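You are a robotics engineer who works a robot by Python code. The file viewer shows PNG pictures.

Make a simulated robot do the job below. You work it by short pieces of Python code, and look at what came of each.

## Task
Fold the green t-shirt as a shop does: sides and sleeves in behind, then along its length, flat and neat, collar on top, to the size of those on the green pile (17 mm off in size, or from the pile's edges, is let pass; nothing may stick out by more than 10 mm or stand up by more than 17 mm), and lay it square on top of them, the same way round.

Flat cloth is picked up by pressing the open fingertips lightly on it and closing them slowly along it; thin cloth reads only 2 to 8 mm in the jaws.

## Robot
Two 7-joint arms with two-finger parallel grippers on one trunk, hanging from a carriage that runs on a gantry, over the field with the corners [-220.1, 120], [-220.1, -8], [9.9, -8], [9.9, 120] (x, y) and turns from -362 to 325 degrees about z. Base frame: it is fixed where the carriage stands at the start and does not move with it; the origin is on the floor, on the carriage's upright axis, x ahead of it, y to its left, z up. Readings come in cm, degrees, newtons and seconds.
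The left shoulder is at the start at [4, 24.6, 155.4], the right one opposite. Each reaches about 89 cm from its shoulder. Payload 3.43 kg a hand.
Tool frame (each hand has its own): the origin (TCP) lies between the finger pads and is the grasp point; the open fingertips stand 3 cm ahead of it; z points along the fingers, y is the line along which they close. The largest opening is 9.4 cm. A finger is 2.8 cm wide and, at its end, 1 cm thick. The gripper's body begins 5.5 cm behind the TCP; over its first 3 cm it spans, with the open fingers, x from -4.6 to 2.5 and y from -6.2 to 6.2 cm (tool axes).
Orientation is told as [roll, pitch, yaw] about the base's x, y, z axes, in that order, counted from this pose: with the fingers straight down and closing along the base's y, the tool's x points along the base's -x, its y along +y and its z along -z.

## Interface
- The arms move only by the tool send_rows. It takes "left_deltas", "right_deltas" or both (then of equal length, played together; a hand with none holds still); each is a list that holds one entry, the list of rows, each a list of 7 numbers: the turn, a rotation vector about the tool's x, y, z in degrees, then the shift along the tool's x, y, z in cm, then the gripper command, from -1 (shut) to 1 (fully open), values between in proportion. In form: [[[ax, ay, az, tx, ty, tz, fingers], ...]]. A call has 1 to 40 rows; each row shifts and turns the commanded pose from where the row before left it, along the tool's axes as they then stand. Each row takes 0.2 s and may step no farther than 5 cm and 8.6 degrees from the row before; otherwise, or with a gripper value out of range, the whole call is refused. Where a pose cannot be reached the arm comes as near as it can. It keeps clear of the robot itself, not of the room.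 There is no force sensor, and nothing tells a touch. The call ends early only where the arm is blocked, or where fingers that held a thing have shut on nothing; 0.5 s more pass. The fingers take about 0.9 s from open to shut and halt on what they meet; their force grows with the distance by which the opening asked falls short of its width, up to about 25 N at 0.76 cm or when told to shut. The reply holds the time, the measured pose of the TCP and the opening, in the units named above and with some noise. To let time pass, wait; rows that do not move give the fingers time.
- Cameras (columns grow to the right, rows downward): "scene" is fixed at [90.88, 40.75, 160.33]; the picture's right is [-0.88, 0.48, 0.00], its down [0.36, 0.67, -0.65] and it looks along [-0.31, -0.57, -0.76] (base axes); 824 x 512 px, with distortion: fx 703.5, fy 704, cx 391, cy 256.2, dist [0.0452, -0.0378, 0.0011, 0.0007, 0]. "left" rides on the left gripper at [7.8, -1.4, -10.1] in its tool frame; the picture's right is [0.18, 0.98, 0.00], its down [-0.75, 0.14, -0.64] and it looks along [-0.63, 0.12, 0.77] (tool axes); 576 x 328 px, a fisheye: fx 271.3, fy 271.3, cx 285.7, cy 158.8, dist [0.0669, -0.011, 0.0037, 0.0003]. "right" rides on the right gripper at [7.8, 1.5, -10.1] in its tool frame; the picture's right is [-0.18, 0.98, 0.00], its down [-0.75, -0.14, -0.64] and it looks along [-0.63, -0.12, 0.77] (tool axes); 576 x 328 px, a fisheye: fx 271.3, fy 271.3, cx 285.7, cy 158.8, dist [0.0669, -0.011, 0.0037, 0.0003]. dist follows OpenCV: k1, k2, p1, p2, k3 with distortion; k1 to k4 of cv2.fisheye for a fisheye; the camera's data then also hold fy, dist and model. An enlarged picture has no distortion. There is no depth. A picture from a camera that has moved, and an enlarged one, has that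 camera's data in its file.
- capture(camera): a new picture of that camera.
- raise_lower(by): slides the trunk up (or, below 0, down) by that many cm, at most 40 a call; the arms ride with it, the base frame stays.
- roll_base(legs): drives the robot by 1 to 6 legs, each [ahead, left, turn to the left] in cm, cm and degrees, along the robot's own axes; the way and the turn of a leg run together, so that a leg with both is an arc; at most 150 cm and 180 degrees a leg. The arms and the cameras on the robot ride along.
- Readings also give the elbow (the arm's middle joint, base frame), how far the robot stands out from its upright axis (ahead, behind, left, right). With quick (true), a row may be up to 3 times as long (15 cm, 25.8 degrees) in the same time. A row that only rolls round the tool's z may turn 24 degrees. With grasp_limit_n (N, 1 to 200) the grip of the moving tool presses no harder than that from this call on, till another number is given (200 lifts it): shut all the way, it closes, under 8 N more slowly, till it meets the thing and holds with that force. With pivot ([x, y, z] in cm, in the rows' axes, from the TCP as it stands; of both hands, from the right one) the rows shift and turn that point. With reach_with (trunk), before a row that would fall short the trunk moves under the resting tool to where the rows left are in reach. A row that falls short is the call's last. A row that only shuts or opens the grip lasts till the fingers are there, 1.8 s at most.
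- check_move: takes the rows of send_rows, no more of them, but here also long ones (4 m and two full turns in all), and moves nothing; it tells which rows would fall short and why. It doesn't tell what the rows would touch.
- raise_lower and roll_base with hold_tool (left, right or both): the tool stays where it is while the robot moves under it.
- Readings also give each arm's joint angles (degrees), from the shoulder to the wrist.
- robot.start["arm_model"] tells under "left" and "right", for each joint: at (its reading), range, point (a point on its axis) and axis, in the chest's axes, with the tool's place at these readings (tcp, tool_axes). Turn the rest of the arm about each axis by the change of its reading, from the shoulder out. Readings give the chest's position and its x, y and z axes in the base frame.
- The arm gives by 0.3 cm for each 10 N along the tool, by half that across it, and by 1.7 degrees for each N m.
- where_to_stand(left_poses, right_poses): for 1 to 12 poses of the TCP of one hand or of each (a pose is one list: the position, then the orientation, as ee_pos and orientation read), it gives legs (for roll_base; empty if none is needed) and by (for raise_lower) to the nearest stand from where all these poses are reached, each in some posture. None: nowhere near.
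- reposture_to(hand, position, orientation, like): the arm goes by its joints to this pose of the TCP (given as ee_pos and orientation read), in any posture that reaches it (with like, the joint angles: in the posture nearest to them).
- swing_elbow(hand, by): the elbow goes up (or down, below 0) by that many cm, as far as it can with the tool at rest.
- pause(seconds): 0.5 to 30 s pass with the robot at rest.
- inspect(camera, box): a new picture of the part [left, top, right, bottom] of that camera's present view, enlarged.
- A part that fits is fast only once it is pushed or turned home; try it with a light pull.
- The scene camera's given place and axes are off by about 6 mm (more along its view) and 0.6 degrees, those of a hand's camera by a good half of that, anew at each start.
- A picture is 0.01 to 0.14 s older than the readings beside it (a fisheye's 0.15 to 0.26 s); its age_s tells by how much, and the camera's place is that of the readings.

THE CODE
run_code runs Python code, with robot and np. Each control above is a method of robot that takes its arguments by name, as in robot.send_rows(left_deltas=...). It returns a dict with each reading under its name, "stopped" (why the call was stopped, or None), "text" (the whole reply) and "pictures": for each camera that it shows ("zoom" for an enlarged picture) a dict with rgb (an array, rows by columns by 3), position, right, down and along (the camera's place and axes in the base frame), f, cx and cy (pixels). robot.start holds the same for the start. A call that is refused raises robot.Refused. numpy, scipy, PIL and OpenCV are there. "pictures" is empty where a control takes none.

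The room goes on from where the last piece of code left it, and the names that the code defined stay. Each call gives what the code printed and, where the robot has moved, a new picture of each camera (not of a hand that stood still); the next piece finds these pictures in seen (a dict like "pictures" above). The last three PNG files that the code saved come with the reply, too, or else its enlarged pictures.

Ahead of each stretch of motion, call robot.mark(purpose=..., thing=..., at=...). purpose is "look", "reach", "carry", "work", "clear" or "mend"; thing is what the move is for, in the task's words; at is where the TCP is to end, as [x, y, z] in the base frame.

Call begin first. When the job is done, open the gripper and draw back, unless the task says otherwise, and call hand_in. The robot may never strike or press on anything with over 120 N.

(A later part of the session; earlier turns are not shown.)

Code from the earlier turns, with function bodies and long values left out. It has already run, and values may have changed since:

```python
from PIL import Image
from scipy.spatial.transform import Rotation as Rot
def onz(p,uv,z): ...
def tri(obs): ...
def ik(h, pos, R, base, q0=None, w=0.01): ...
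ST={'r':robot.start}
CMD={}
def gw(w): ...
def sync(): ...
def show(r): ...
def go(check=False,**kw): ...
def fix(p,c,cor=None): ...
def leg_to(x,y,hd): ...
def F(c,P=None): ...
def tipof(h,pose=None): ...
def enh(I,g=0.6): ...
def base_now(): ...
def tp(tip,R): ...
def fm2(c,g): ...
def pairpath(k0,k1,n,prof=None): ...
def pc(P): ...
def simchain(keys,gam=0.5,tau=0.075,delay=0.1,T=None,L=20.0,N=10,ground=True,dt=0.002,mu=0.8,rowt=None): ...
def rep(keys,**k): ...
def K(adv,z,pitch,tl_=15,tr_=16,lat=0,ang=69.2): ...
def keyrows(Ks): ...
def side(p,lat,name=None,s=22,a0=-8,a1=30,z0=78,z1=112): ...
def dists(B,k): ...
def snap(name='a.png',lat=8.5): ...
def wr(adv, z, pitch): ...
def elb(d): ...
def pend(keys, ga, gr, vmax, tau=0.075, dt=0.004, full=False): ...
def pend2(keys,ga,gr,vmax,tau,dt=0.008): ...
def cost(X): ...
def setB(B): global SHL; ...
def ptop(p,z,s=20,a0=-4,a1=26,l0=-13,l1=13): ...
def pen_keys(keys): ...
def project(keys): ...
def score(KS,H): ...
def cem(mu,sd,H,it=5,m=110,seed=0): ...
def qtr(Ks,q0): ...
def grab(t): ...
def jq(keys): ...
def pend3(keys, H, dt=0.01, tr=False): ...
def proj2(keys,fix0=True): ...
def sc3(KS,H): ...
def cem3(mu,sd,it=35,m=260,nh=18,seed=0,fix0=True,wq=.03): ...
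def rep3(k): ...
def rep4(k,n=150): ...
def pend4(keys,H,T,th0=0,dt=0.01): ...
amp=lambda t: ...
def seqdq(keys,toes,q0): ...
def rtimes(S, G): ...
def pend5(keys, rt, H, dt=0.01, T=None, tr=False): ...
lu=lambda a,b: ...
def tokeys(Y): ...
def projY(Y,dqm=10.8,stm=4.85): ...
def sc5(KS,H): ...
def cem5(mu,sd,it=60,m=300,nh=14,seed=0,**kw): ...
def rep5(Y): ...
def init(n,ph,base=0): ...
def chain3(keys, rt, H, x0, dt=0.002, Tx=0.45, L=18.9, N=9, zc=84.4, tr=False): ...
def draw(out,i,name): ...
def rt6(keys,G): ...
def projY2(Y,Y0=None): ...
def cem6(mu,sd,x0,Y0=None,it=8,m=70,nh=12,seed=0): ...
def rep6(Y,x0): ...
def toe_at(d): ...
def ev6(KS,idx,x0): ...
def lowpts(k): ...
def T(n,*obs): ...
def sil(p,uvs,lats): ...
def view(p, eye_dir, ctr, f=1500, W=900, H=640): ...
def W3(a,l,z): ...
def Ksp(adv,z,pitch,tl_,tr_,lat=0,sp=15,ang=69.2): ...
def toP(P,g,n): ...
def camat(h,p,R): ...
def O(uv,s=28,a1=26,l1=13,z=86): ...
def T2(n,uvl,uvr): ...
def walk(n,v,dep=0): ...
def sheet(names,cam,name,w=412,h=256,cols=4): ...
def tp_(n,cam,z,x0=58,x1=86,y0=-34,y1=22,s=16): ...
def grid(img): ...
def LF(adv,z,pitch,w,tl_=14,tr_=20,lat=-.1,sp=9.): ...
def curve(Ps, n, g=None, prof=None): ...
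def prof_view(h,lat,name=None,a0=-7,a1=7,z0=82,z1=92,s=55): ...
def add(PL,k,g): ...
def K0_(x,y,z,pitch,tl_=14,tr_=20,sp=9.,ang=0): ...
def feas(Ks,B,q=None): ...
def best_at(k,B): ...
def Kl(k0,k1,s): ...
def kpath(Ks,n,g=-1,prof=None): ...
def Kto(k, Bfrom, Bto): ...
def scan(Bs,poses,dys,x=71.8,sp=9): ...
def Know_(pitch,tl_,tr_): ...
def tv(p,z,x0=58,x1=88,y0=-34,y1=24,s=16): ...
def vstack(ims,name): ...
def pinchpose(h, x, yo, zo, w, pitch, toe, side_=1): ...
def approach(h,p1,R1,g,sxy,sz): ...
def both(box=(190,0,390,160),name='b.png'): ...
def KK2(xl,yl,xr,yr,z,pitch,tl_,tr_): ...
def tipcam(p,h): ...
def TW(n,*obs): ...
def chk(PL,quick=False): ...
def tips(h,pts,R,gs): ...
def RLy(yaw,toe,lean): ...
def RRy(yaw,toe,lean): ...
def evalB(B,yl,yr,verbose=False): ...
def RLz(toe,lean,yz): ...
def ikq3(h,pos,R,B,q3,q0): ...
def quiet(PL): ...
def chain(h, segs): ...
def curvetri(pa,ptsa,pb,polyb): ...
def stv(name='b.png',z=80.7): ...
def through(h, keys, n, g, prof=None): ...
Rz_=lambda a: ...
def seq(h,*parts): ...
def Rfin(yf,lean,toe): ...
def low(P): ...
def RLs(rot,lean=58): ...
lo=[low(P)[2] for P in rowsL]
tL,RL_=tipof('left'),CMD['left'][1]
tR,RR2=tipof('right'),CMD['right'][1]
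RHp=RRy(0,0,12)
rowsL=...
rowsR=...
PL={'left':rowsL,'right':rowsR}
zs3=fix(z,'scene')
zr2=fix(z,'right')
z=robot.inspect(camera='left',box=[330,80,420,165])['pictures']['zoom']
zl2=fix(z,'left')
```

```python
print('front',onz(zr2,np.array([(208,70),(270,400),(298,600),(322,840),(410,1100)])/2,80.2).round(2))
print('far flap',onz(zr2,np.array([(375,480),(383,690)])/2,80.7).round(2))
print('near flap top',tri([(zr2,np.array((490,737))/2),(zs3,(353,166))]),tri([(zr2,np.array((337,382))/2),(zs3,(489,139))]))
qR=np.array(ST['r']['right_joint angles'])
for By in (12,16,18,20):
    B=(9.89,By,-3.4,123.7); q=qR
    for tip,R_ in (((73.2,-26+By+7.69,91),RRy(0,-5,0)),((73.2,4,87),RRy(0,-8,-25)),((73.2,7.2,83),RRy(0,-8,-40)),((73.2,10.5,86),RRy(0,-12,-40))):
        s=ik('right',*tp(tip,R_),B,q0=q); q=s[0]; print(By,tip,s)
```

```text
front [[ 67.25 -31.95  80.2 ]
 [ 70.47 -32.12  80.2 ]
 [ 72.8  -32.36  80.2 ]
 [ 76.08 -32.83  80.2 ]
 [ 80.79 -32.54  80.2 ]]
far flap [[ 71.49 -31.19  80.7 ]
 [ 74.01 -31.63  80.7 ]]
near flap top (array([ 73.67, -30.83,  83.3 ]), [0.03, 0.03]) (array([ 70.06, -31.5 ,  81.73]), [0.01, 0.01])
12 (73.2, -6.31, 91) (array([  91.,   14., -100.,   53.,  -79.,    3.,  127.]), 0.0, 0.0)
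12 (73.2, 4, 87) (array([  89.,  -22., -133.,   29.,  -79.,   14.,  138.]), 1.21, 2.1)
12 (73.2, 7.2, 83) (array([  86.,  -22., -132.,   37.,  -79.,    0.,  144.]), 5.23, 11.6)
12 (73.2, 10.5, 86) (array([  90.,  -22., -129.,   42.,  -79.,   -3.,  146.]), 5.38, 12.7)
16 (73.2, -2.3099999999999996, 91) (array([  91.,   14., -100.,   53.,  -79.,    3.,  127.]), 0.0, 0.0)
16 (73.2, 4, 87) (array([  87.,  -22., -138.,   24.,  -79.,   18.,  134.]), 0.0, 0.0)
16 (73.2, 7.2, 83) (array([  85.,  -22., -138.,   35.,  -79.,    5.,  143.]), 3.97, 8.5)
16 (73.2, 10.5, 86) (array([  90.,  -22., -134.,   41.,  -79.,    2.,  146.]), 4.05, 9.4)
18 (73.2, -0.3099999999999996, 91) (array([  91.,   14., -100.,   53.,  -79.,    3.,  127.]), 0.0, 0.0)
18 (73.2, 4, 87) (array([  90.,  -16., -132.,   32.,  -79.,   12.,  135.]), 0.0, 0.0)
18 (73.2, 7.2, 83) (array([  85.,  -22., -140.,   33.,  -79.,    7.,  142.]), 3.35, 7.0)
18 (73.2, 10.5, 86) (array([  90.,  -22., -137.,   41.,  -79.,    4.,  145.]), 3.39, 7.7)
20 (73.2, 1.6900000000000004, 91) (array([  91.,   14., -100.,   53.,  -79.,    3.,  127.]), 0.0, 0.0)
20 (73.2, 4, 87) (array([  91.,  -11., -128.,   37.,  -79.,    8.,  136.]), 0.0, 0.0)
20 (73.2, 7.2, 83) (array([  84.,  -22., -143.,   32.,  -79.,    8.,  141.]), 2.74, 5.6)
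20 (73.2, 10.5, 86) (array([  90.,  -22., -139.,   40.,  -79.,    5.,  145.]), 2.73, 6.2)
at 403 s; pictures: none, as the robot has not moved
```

```python
Rp0=RRy(0,-4,9)
def foldplan(dy,toe,lean,x=73.2):
    # emulated in the present base frame: after the base leg the world is shifted by -dy
    y1=-26.5
    return seq('right',lambda:through('right',[((x,-30.4,80.6),Rp0)],3,-1),
        lambda:through('right',[((x,-29.3,85.5),RRy(0,-5,12)),((x,y1,90.5),RRy(0,toe*.6,5))],5,-1),
        lambda:through('right',[((x,(y1+7-dy)/2+.8,88.3),RRy(0,toe*.9,lean*.6)),((x,7.0-dy,83),RRy(0,toe,lean))],12,-1),
        lambda:through('right',[((x,10-dy,86),RRy(0,toe,lean))],3,-1))
for dy in (24,27):
    for toe,lean in ((-10,-25),(-20,-30),(-20,-40),(-28,-40)):
        print(dy,toe,lean,quiet({'right':foldplan(dy,toe,lean)}))
```

```text
24 -10 -25 right hand would fall short: row 19, 21, 22 (row 19: joint 2, 3 at its end (1 is at the shoulder); short by 0.4 cm and 0.0 degrees
24 -20 -30 every row is in reach
24 -20 -40 every row is in reach
24 -28 -40 every row is in reach
27 -10 -25 every row is in reach
27 -20 -30 every row is in reach
27 -20 -40 every row is in reach
27 -28 -40 every row is in reach
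at 403 s; pictures: scene
```

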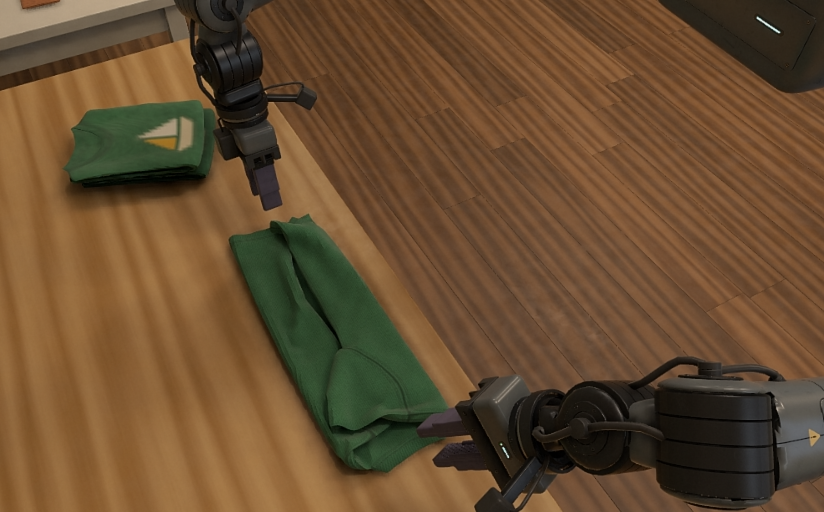

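```python
def emu(rows,Bn):
    B0=base_now(); Rr=Rz_(B0[2]-Bn[2]); o=[]
    for p,R_,g in rows: o.append((Rr@(np.array(p)-[Bn[0],Bn[1],Bn[3]])+[B0[0],B0[1],B0[3]],Rr@R_,g))
    return o
def foldkeys(toe,lean,x=73.0):
    return [((x,-31,84),Rp0),((x,-30.0,80.5),Rp0),((x,-26,86.5),RRy(0,-4,14)),((x,-18.5,94),RRy(0,-4,8)),((x,-10,98),RRy(0,-5,-3)),((x,-2,93),RRy(0,toe*.8,lean*.6)),((x,4,87),RRy(0,toe,lean*.9)),((x,7,83),RRy(0,toe,lean)),((x,10,86),RRy(0,toe,lean))]
for Bn in ((9.89,4,15,123.7),(9.89,8,10,123.7),(9.89,8,20,123.7),(9.89,2,25,123.7),(9.89,-2,30,123.7),(9.89,-7.7,30,123.7),(9.89,-7.7,40,123.7)):
    for toe,lean in ((-6,-35),):
        rows=emu([tp(*k)+(-1,) for k in foldkeys(toe,lean)],Bn)
        print(Bn,toe,lean,quiet({'right':rows}))
```

```text
(9.89, 4, 15, 123.7) -6 -35 right hand would fall short: row 7, 8, 9 (row 7: joint 3, 5 at its end (1 is at the shoulder); short by 0.8 cm and 1.0 degrees; an
(9.89, 8, 10, 123.7) -6 -35 right hand would fall short: row 7, 8, 9 (row 7: joint 3, 5 at its end (1 is at the shoulder); short by 0.5 cm and 1.0 degrees; an
(9.89, 8, 20, 123.7) -6 -35 right hand would fall short: row 9 (row 9: joint 3, 5 at its end (1 is at the shoulder); short by 4.3 cm and 1.0 degrees; another 
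(9.89, 2, 25, 123.7) -6 -35 right hand would fall short: row 8, 9 (row 8: joint 3, 5 at its end (1 is at the shoulder); short by 2.7 cm and 2.0 degrees; anoth
(9.89, -2, 30, 123.7) -6 -35 right hand would fall short: row 8, 9 (row 8: joint 3, 5 at its end (1 is at the shoulder); short by 3.5 cm and 3.0 degrees; anoth
(9.89, -7.7, 30, 123.7) -6 -35 right hand would fall short: row 7, 8, 9 (row 7: joint 3, 5 at its end (1 is at the shoulder); short by 2.3 cm and 3.0 degrees; an
(9.89, -7.7, 40, 123.7) -6 -35 right hand would fall short: row 8, 9 (row 8: joint 3, 5 at its end (1 is at the shoulder); short by 3.5 cm and 3.0 degrees; anoth
at 403 s; pictures: scene
```

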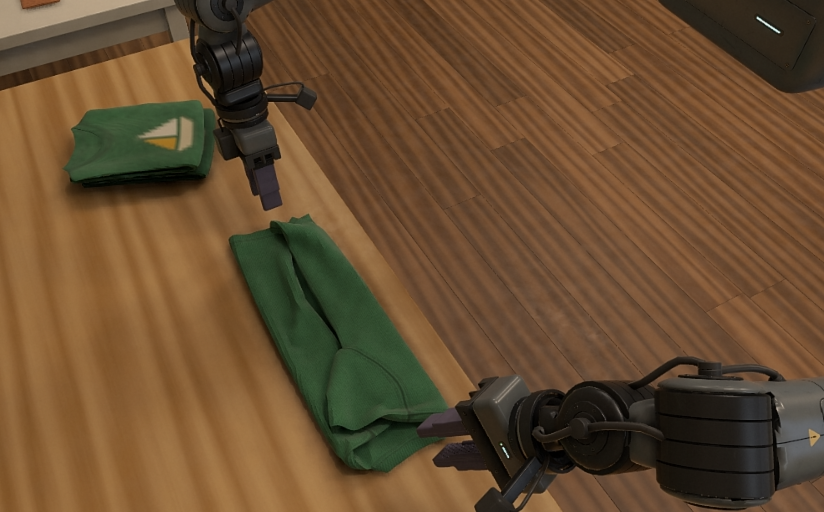

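```python
def foldplan(dy,toe,lean,x=73.0):
    y1=-11.0-dy/2
    return seq('right',lambda:through('right',[((x,-30.2,80.6),Rp0)],3,-1),
        lambda:through('right',[((x,-27.3,85.8),RRy(0,-5,14)),((x,y1,93.5),RRy(0,-7,4))],8,-1),
        lambda:through('right',[((x,2.5-dy,88.6),RRy(0,toe,lean*.7)),((x,6.8-dy,83),RRy(0,toe,lean))],12,-1),
        lambda:through('right',[((x,9-dy,87),RRy(0,toe-4,lean))],3,-1))
for dy in (16,18):
    for toe,lean in ((-8,-15),(-10,-20),(-14,-22),(-16,-28)):
        print(dy,toe,lean,quiet({'right':foldplan(dy,toe,lean)}))
```

```text
16 -8 -15 right hand would fall short: row 20, 21, 22 (row 20: joint 2, 3 at its end (1 is at the shoulder); short by 0.5 cm and 0.0 degrees
16 -10 -20 right hand would fall short: row 20, 21, 22, 23 (row 20: joint 2 at its end (1 is at the shoulder); short by 1.6 cm and 1.0 degree
16 -14 -22 every row is in reach
16 -16 -28 every row is in reach
18 -8 -15 right hand would fall short: row 22 (row 22: joint 2, 3 at its end (1 is at the shoulder); short by 1.2 cm and 1.0 degrees; anothe
18 -10 -20 right hand would fall short: row 21, 22, 23 (row 21: joint 2 at its end (1 is at the shoulder); short by 1.5 cm and 1.0 degrees; a
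18 -14 -22 every row is in reach
18 -16 -28 every row is in reach
at 403 s; pictures: scene
```

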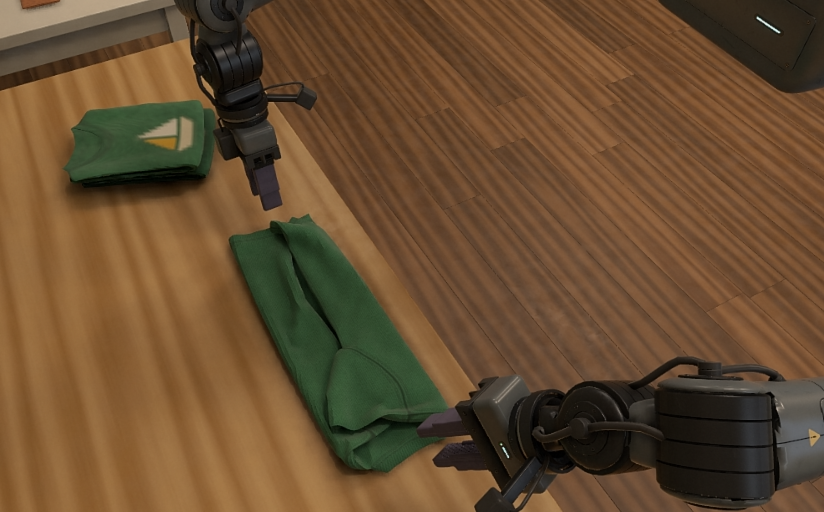

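```python
Rp0=RRy(0,-3,11); t0=np.array((73.0,-30.2,80.38))
rows=through('right',[((73.0,-30.9,84.0),Rp0),((73.0,-30.3,81.6),Rp0),(t0,Rp0)],7,gw(3.9))
rows+=[tp(t0+[0,0,dz],Rp0)+(g,) for dz,g in ((0,gw(3.9)),(-.03,gw(3.3)),(-.06,gw(2.7)),(-.08,gw(2.1)),(-.08,gw(1.5)),(0,-1),(.1,-1),(.2,-1),(.3,-1))]
PL={'right':rows}
robot.mark(purpose='reach',thing='green t-shirt (hem)',at=list(rows[-1][0]))
if chk(PL):
    go(**PL)
    z=robot.inspect(camera='scene',box=[225,195,335,275])['pictures']['zoom']; zs3=fix(z,'scene'); enh(Image.fromarray(zs3['rgb']),.5).save('a.png')
    z=robot.inspect(camera='right',box=[200,0,385,185])['pictures']['zoom']; zr2=fix(z,'right'); enh(Image.fromarray(zr2['rgb']),.5).resize((900,900),Image.BICUBIC).save('c.png')
```

```text
every row is in reach {'right': (1.4, 1.3)}
t 411.4 stopped None chest [9.9, -7.7, 123.69] base [9.87, -7.71, -3.4]
  left [71.88, 16.58, 95.13] [40.8, 12.9, -159.4] w 2.43 q [42.1, 45.7, -27.1, 85.0, -72.8, -10.1, -58.4]
  right [72.85, -30.86, 83.72] [11.4, -2.9, -0.4] w 0.75 q [74.5, 18.2, -82.0, 39.3, -74.3, -1.4, 105.3]
  err right [ 0.01 -0.09  0.1 ]
at 411 s; pictures: scene, right, a.png, c.png
```

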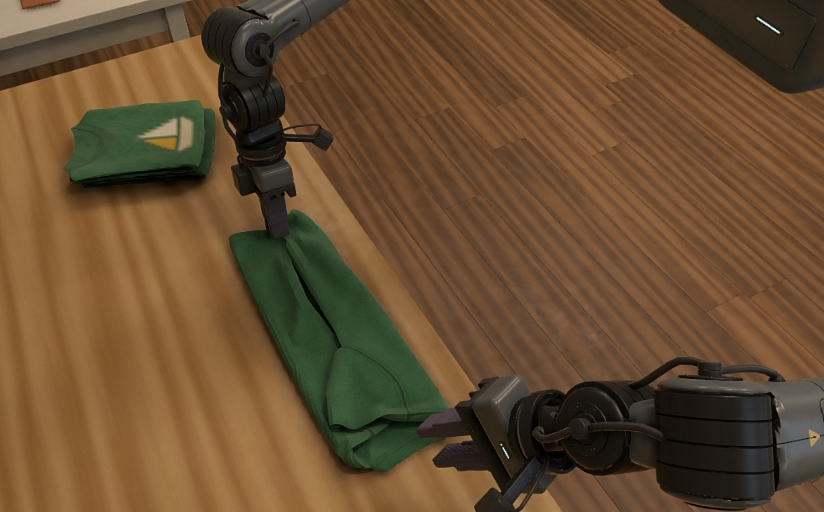

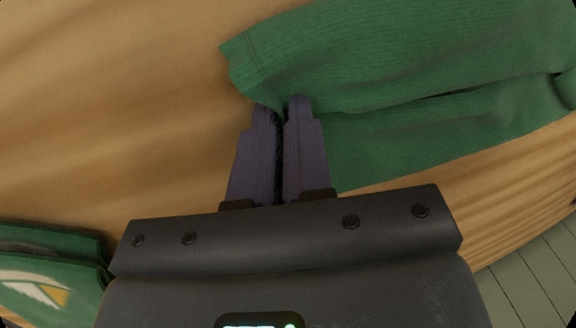

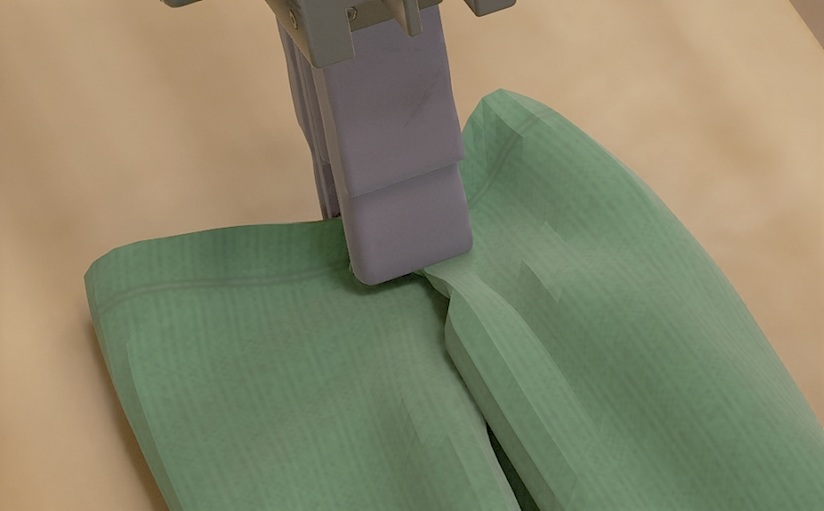

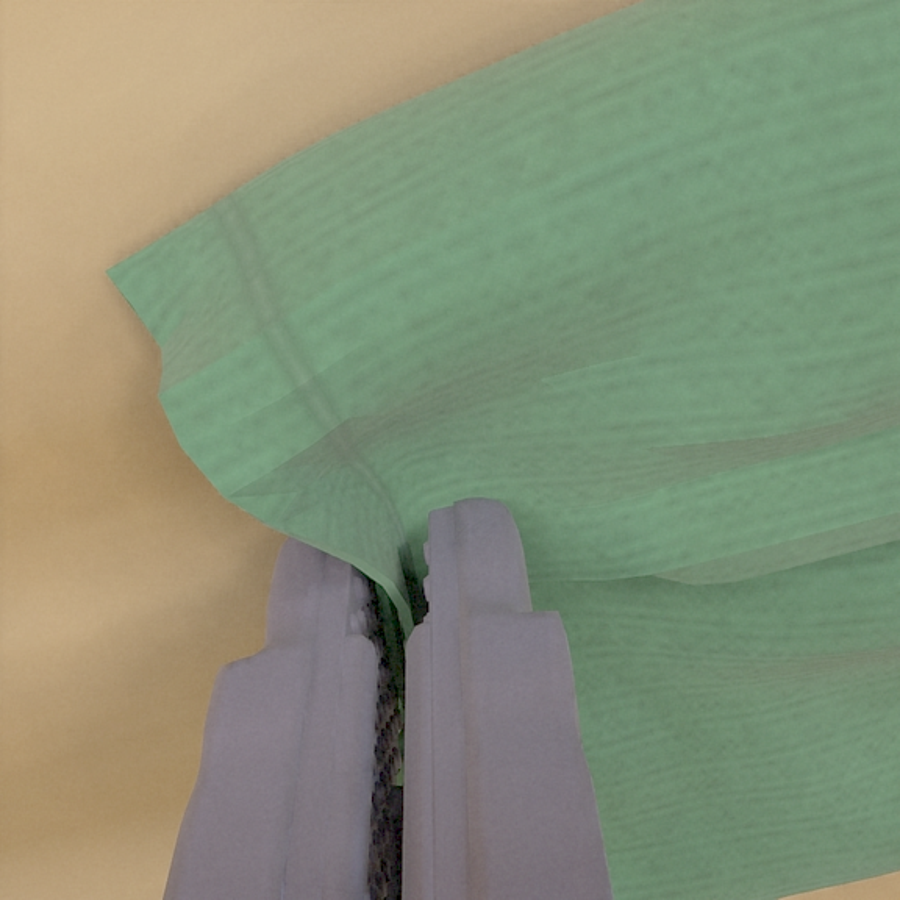

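```python
rows=through('right',[((73.0,-27.8,85.5),RRy(0,-5,14)),((73.0,-20.2,93.6),RRy(0,-7,4))],11,-1)
PL={'right':rows}
robot.mark(purpose='work',thing='green t-shirt (fold hem onto shoulders)',at=[73.0,8.0,85.8])
if chk(PL):
    go(**PL)
    z=robot.inspect(camera='left',box=[200,10,460,180])['pictures']['zoom']; zl=fix(z,'left'); enh(Image.fromarray(zl['rgb']),.45).resize((1300,850),Image.BICUBIC).save('a.png')
    zs=stv()
```

```text
every row is in reach {'right': (1.9, 2.4)}
t 414.0 stopped None chest [9.89, -7.68, 123.57] base [9.87, -7.71, -3.4]
  left [71.86, 16.62, 95.18] [40.8, 12.9, -159.4] w 2.43 q [42.2, 45.8, -27.1, 85.1, -73.0, -10.0, -58.2]
  right [72.57, -20.48, 96.6] [4.0, -6.9, -0.5] w 0.6 q [94.8, 12.2, -101.5, 59.3, -75.6, 7.3, 135.3]
  err right [-0.06 -0.07  0.03]
at 414 s; pictures: scene, right, a.png, b.png
```

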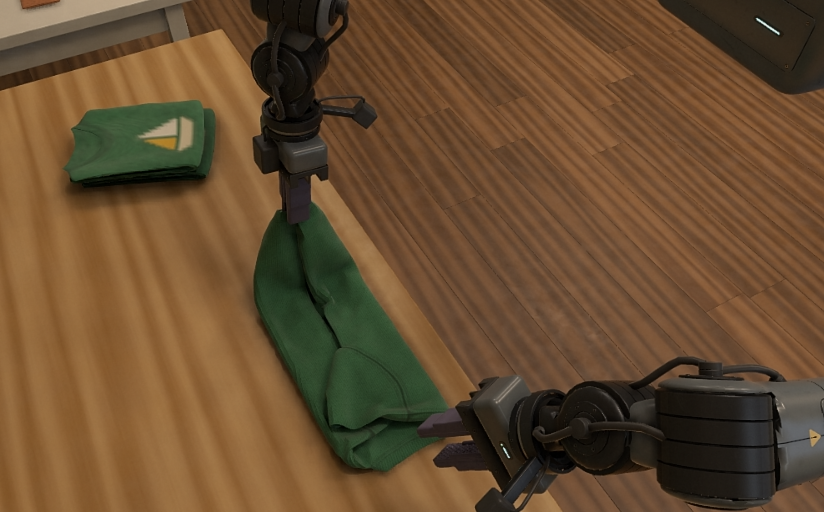

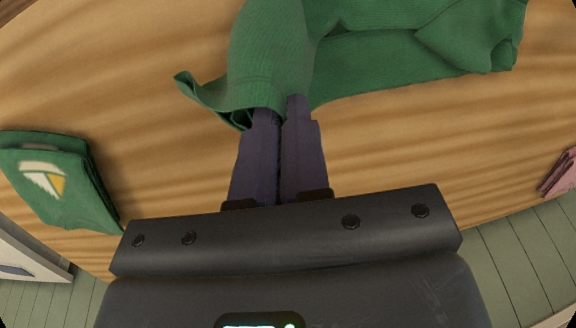

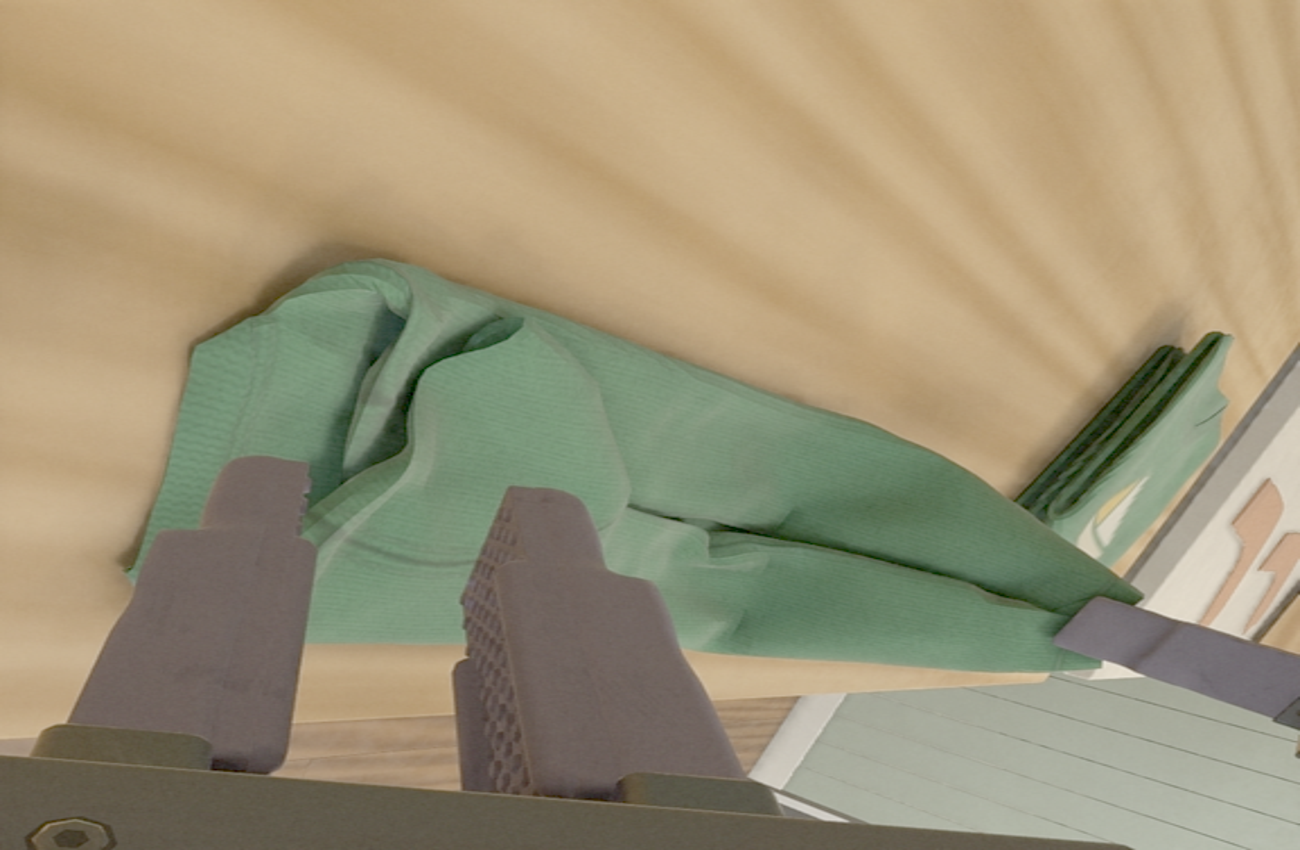

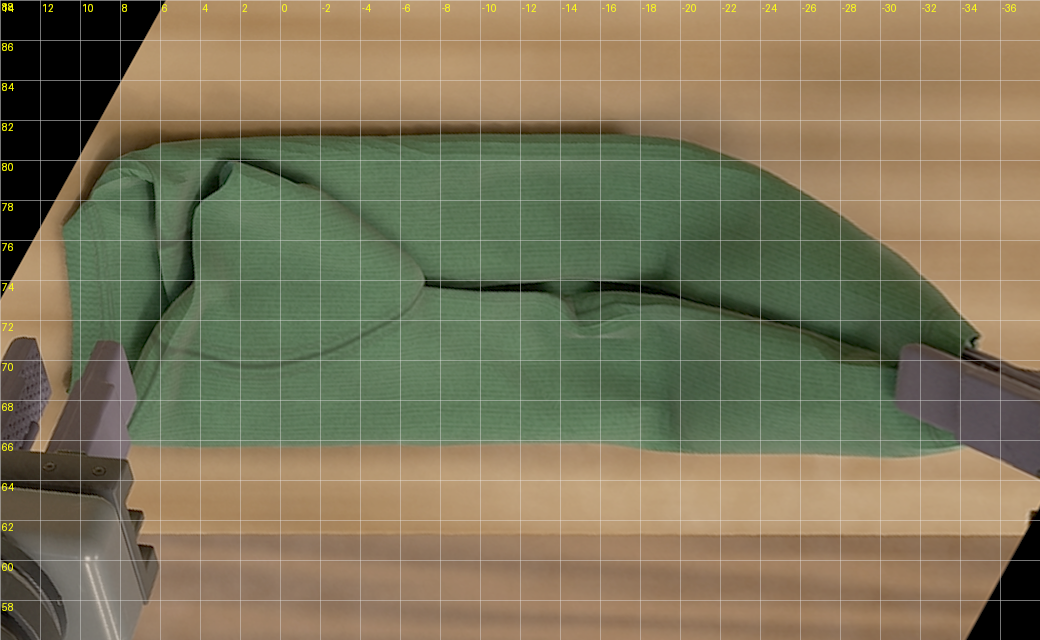

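```python
z=robot.inspect(camera='right',box=[150,0,370,200])['pictures']['zoom']; zr2=fix(z,'right'); enh(Image.fromarray(zr2['rgb']),.5).resize((990,900),Image.BICUBIC).save('c.png')
z=robot.inspect(camera='scene',box=[230,180,390,340])['pictures']['zoom']; zs3=fix(z,'scene'); enh(Image.fromarray(zs3['rgb']),.5).save('a.png')
```

```text
at 414 s; pictures: c.png, a.png
```

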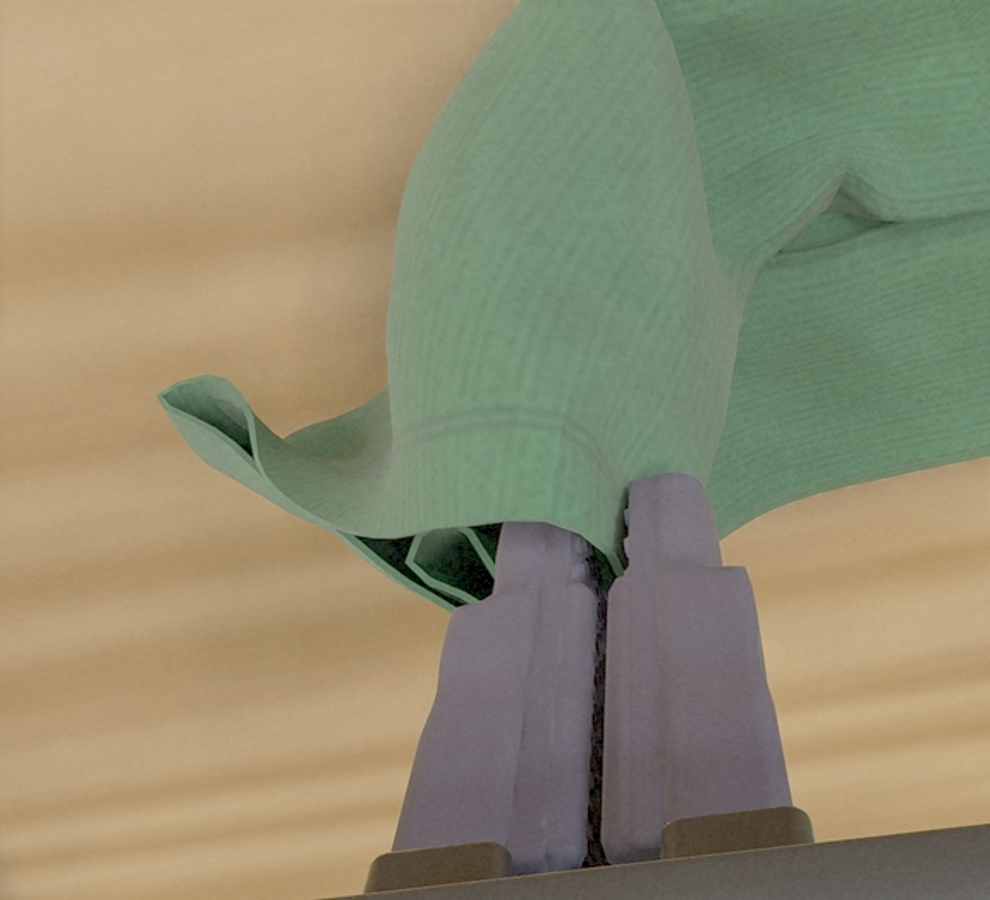

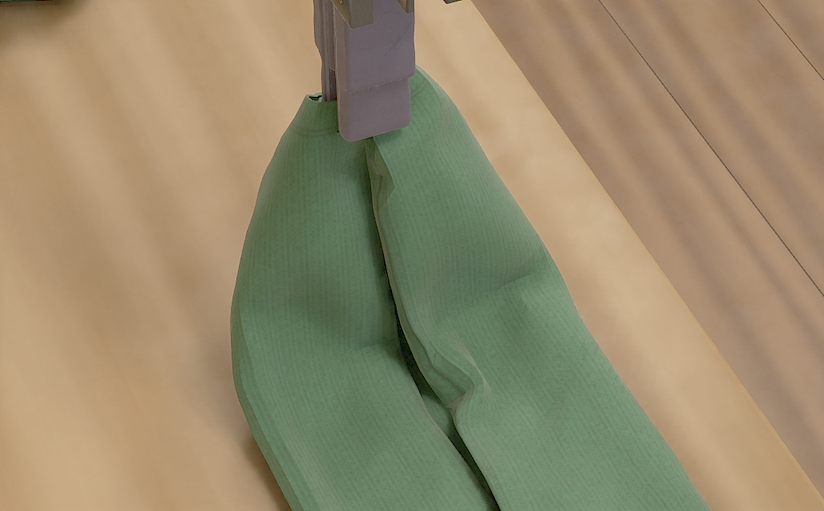

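```python
robot.mark(purpose='work',thing='green t-shirt (fold hem onto shoulders)',at=[73.0,8.0,85.8])
r=robot.roll_base(legs=[leg_to(9.85,10.0,-3.4)]); show(r); sync(); print(r['stopped'],tipof('right').round(2),base_now())
z=robot.inspect(camera='scene',box=[250,200,490,470])['pictures']['zoom']; zs3=fix(z,'scene'); enh(Image.fromarray(zs3['rgb']),.5).resize((1236,767),Image.BICUBIC).save('a.png')
z=robot.inspect(camera='right',box=[100,0,400,200])['pictures']['zoom']; zr2=fix(z,'right'); enh(Image.fromarray(zr2['rgb']),.5).resize((1200,800),Image.BICUBIC).save('c.png')
```

```text
t 416.0 stopped None chest [9.83, 10.27, 123.57] base [9.84, 10.09, -3.1]
  left [71.79, 34.59, 95.18] [40.8, 12.9, -159.4] w 2.43 q [42.2, 45.8, -27.1, 85.1, -73.0, -10.0, -58.2]
  right [72.52, -2.51, 96.6] [4.0, -6.9, -0.4] w 0.6 q [94.8, 12.2, -101.4, 59.3, -75.6, 7.3, 135.2]
None [72.88 -2.3  93.63] (9.83, 10.27, -3.1, 123.57)
at 416 s; pictures: scene, right, left, a.png, c.png
```

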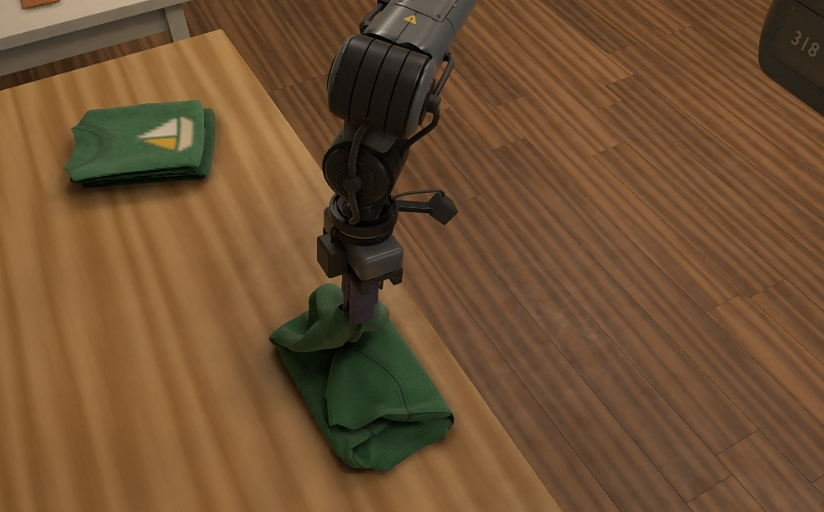

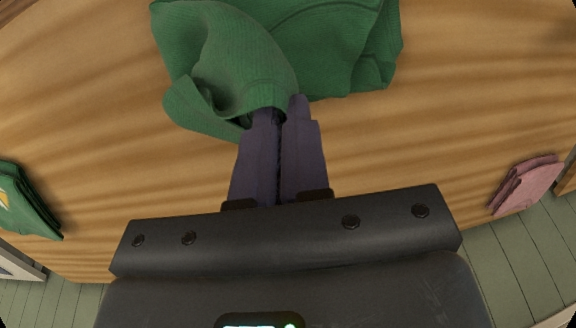

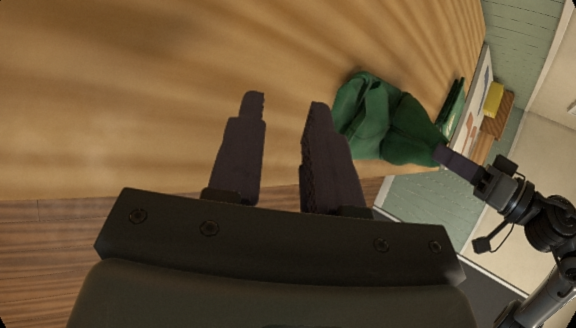

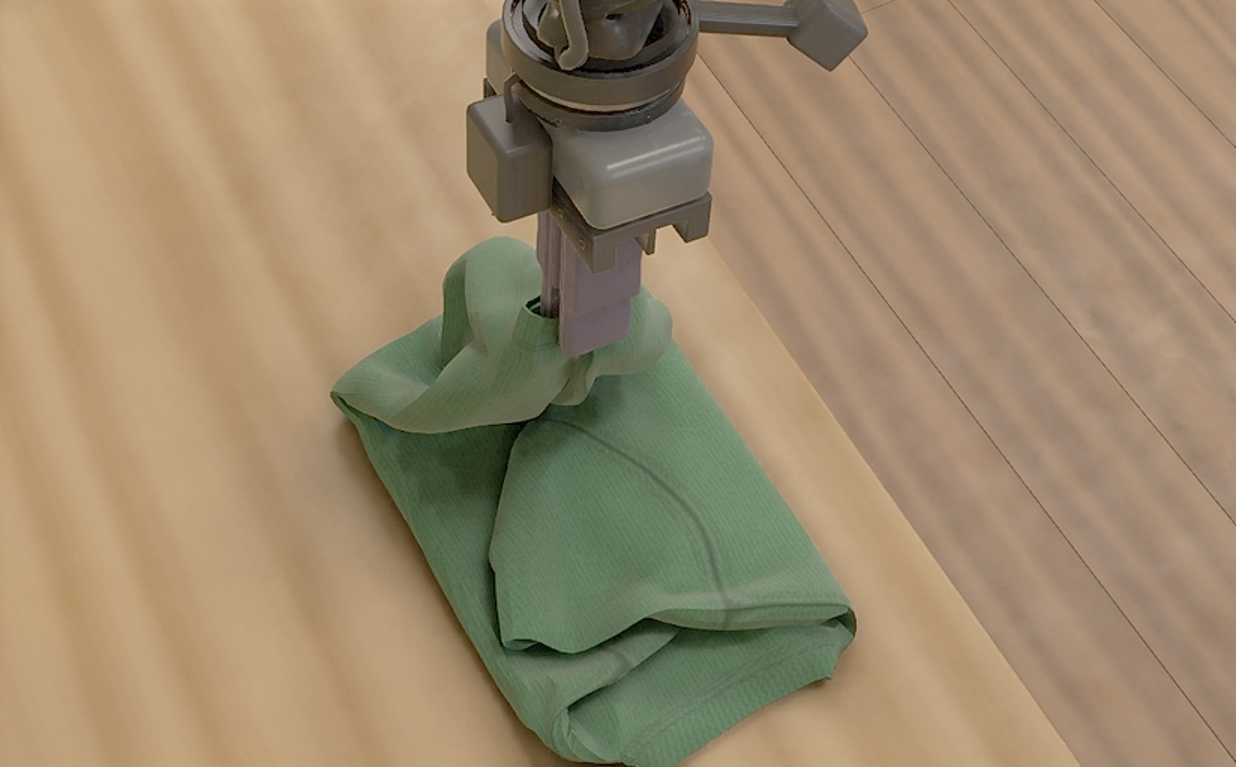

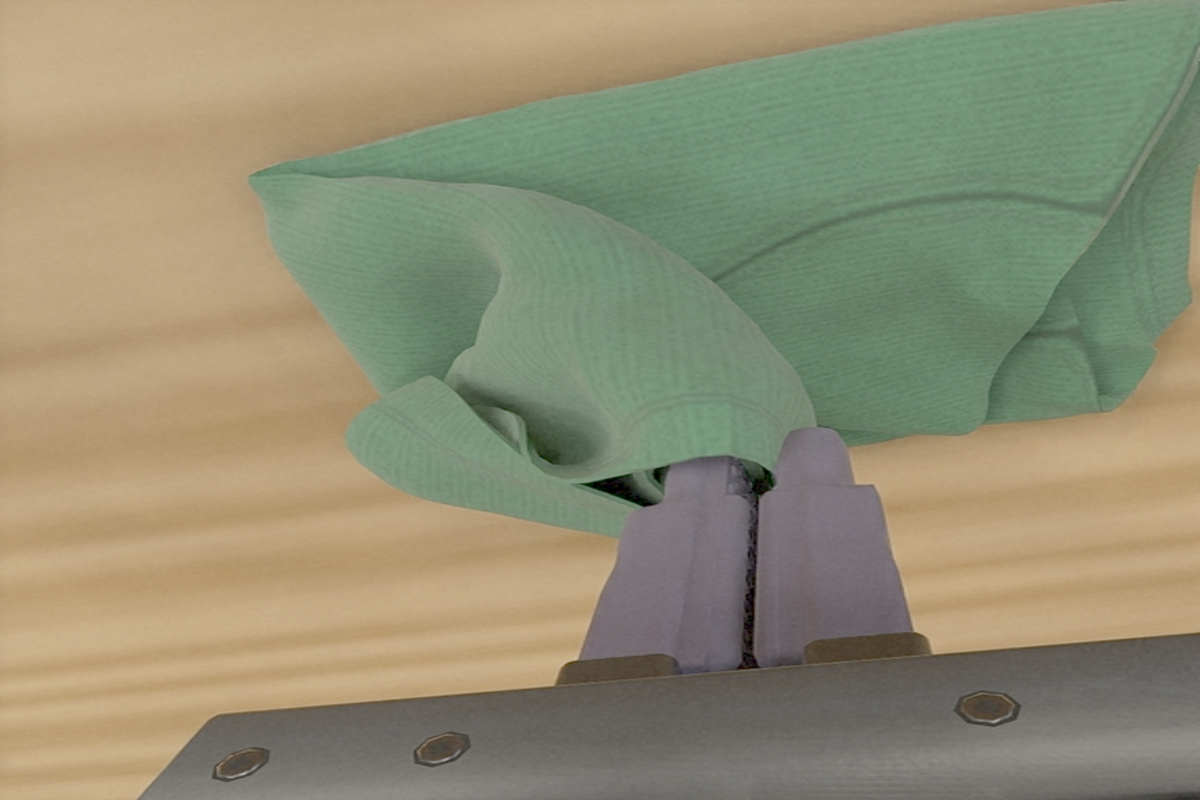

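```python
z=robot.inspect(camera='left',box=[325,55,465,185])['pictures']['zoom']; zl=fix(z,'left'); enh(Image.fromarray(zl['rgb']),.42).resize((1008,936),Image.BICUBIC).save('a.png')
z=robot.inspect(camera='scene',box=[260,265,420,385])['pictures']['zoom']; zs3=fix(z,'scene'); enh(Image.fromarray(zs3['rgb']),.45).resize((1236,767),Image.BICUBIC).save('c.png')
tv(F('right'),80.8,58,88,-22,14,24).save('b.png')
```

```text
at 416 s; pictures: a.png, c.png, b.png
```

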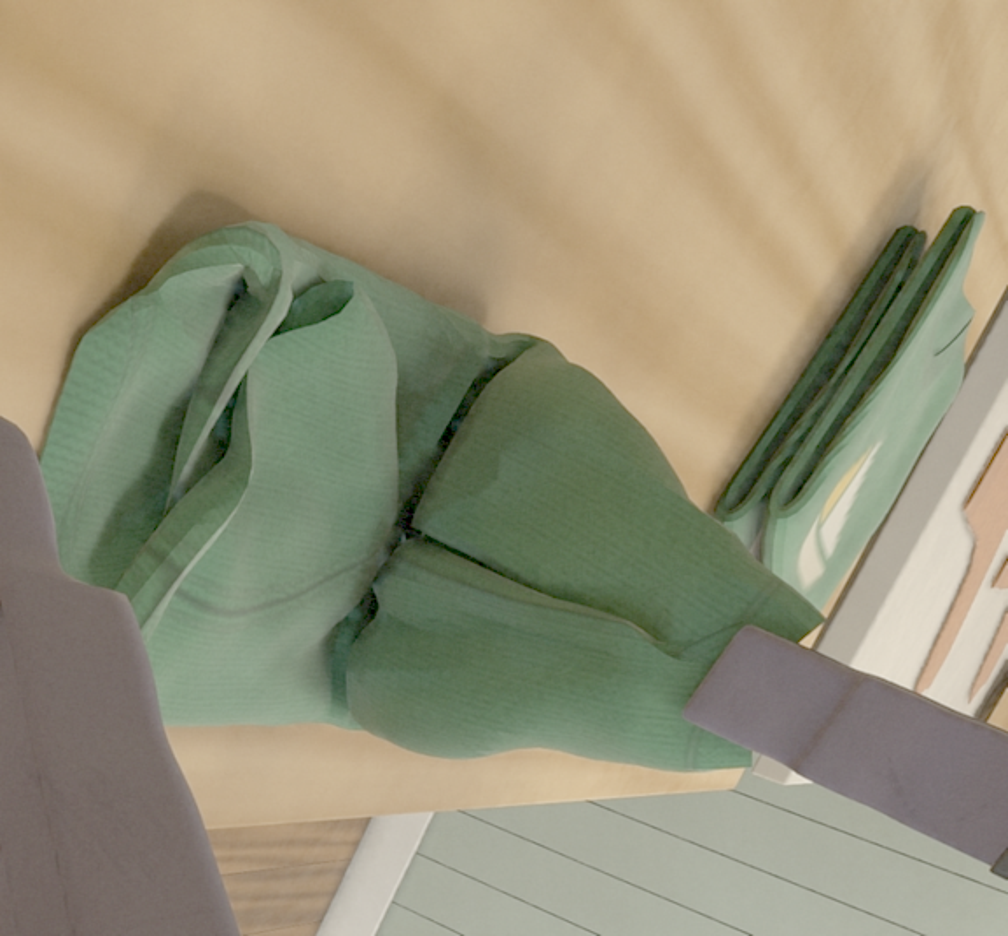

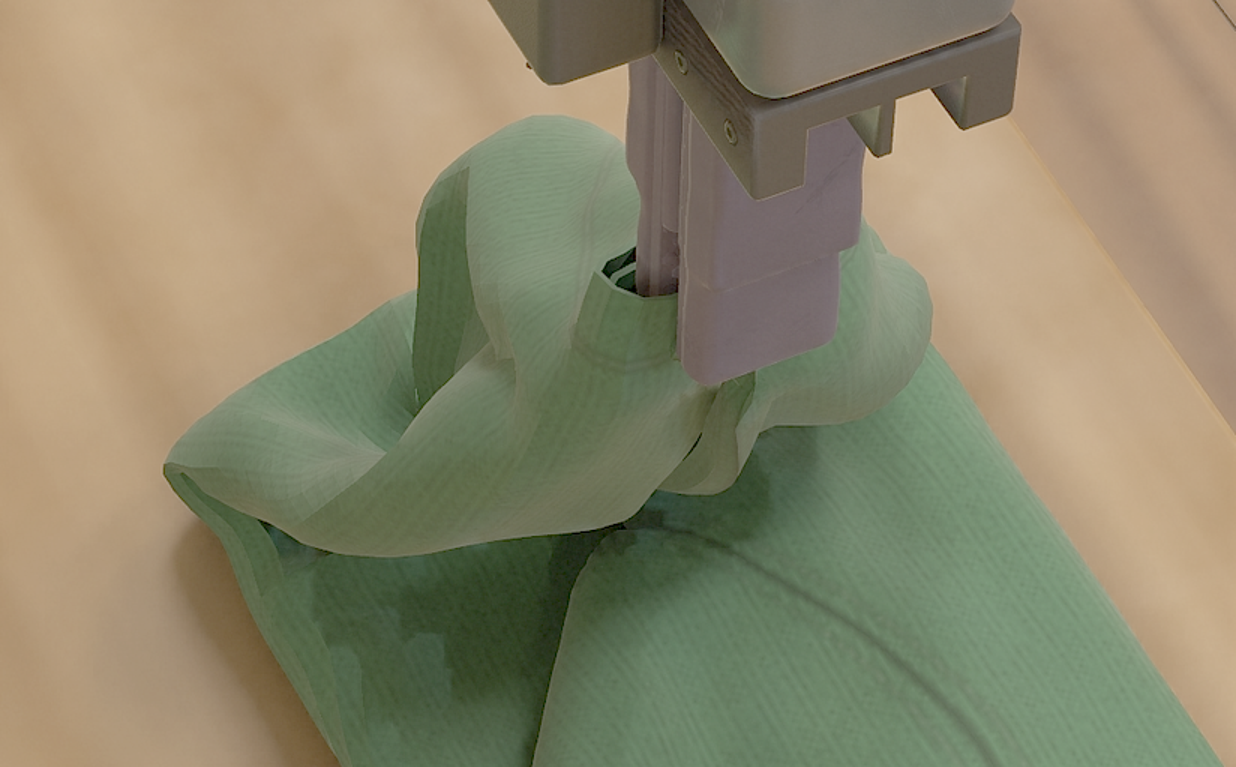

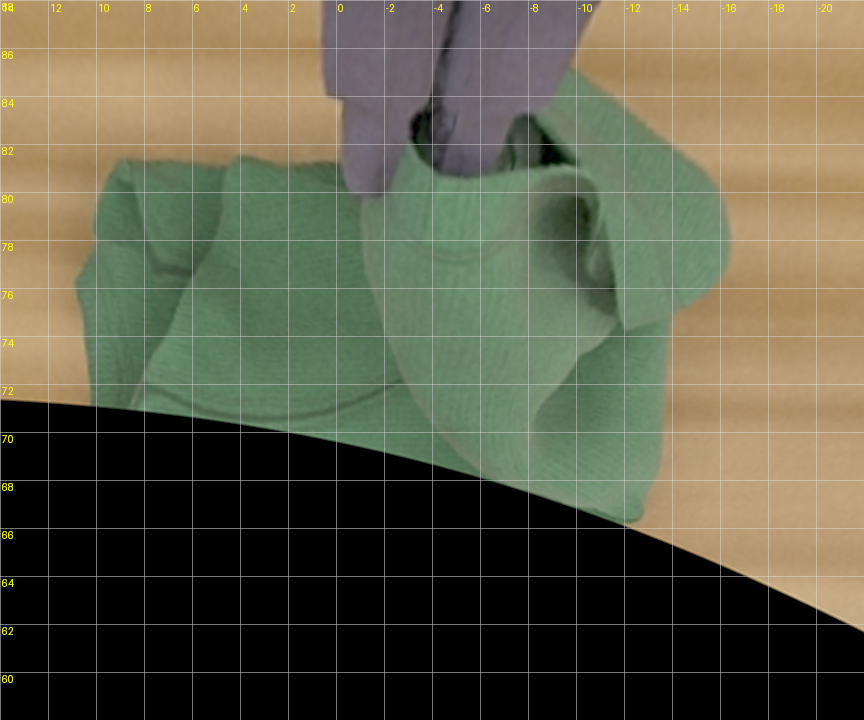

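```python
def square(R):
    # roll about the tool's z so that the pinch line has no y part
    a=np.arctan2(-R[1,0],R[1,1]); return R@Rot.from_rotvec([0,0,a]).as_matrix()
Re=square(RRy(0,-14,-22)); print(Re[:,0].round(2))
rows=through('right',[((73.2,2.2,89.4),square(RRy(0,-12,-14))),((73.2,5.7,83.9),Re)],11,-1)
PL={'right':rows}
if chk(PL):
    go(**PL)
    z=robot.inspect(camera='scene',box=[255,280,475,480])['pictures']['zoom']; zs3=fix(z,'scene'); enh(Image.fromarray(zs3['rgb']),.5).resize((1236,767),Image.BICUBIC).save('a.png')
    z=robot.inspect(camera='right',box=[60,0,360,200])['pictures']['zoom']; zr2=fix(z,'right'); enh(Image.fromarray(zr2['rgb']),.5).resize((1200,800),Image.BICUBIC).save('c.png')
    z=robot.inspect(camera='left',box=[305,55,445,185])['pictures']['zoom']; zl=fix(z,'left'); enh(Image.fromarray(zl['rgb']),.42).resize((1008,936),Image.BICUBIC).save('b.png')
```

```text
[-0.97 -0.   -0.26]
right hand would fall short: row 10 (row 10: joint 2 at its end (1 is at the shoulder); short by 0.9 cm and 1.0 degrees; another posture of the arm reaches the last pose; with reach_with the robot looks for a place from which the rows are in reach) {'right': (1.7, 4.2)}
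at 416 s; pictures: scene
```

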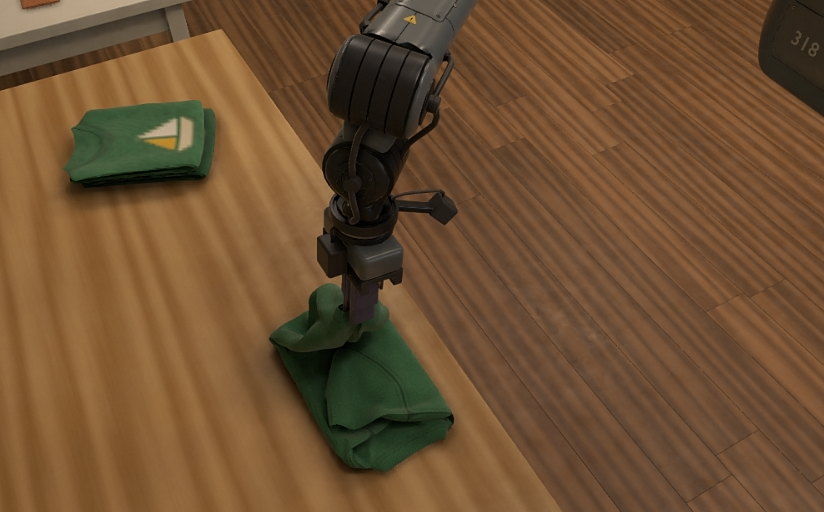

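```python
for toe in (-17,-20,-23):
    Re=square(RRy(0,toe,-22))
    rows=through('right',[((73.2,2.2,89.4),square(RRy(0,toe*.85,-14))),((73.2,5.7,83.9),Re)],11,-1)
    PL={'right':rows}
    if chk(PL):
        print(toe); go(**PL)
        z=robot.inspect(camera='scene',box=[255,280,475,480])['pictures']['zoom']; zs3=fix(z,'scene'); enh(Image.fromarray(zs3['rgb']),.5).resize((1236,767),Image.BICUBIC).save('a.png')
        z=robot.inspect(camera='right',box=[60,0,360,200])['pictures']['zoom']; zr2=fix(z,'right'); enh(Image.fromarray(zr2['rgb']),.5).resize((1200,800),Image.BICUBIC).save('c.png')
        z=robot.inspect(camera='left',box=[305,55,445,185])['pictures']['zoom']; zl=fix(z,'left'); enh(Image.fromarray(zl['rgb']),.42).resize((1008,936),Image.BICUBIC).save('b.png')
        break
```

```text
every row is in reach {'right': (1.7, 4.4)}
-17
t 418.6 stopped None chest [9.83, 10.26, 123.5] base [9.84, 10.12, -3.1]
  left [71.8, 34.56, 95.18] [40.8, 12.9, -159.4] w 2.43 q [42.3, 45.8, -27.1, 85.1, -73.1, -10.0, -58.1]
  right [72.34, 6.79, 86.6] [-20.9, -18.2, 0.0] w 0.6 q [84.0, -23.4, -126.3, 27.0, -74.6, 0.2, 146.1]
  err right [0.02 0.02 0.04]
at 419 s; pictures: scene, right, a.png, c.png, b.png
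```

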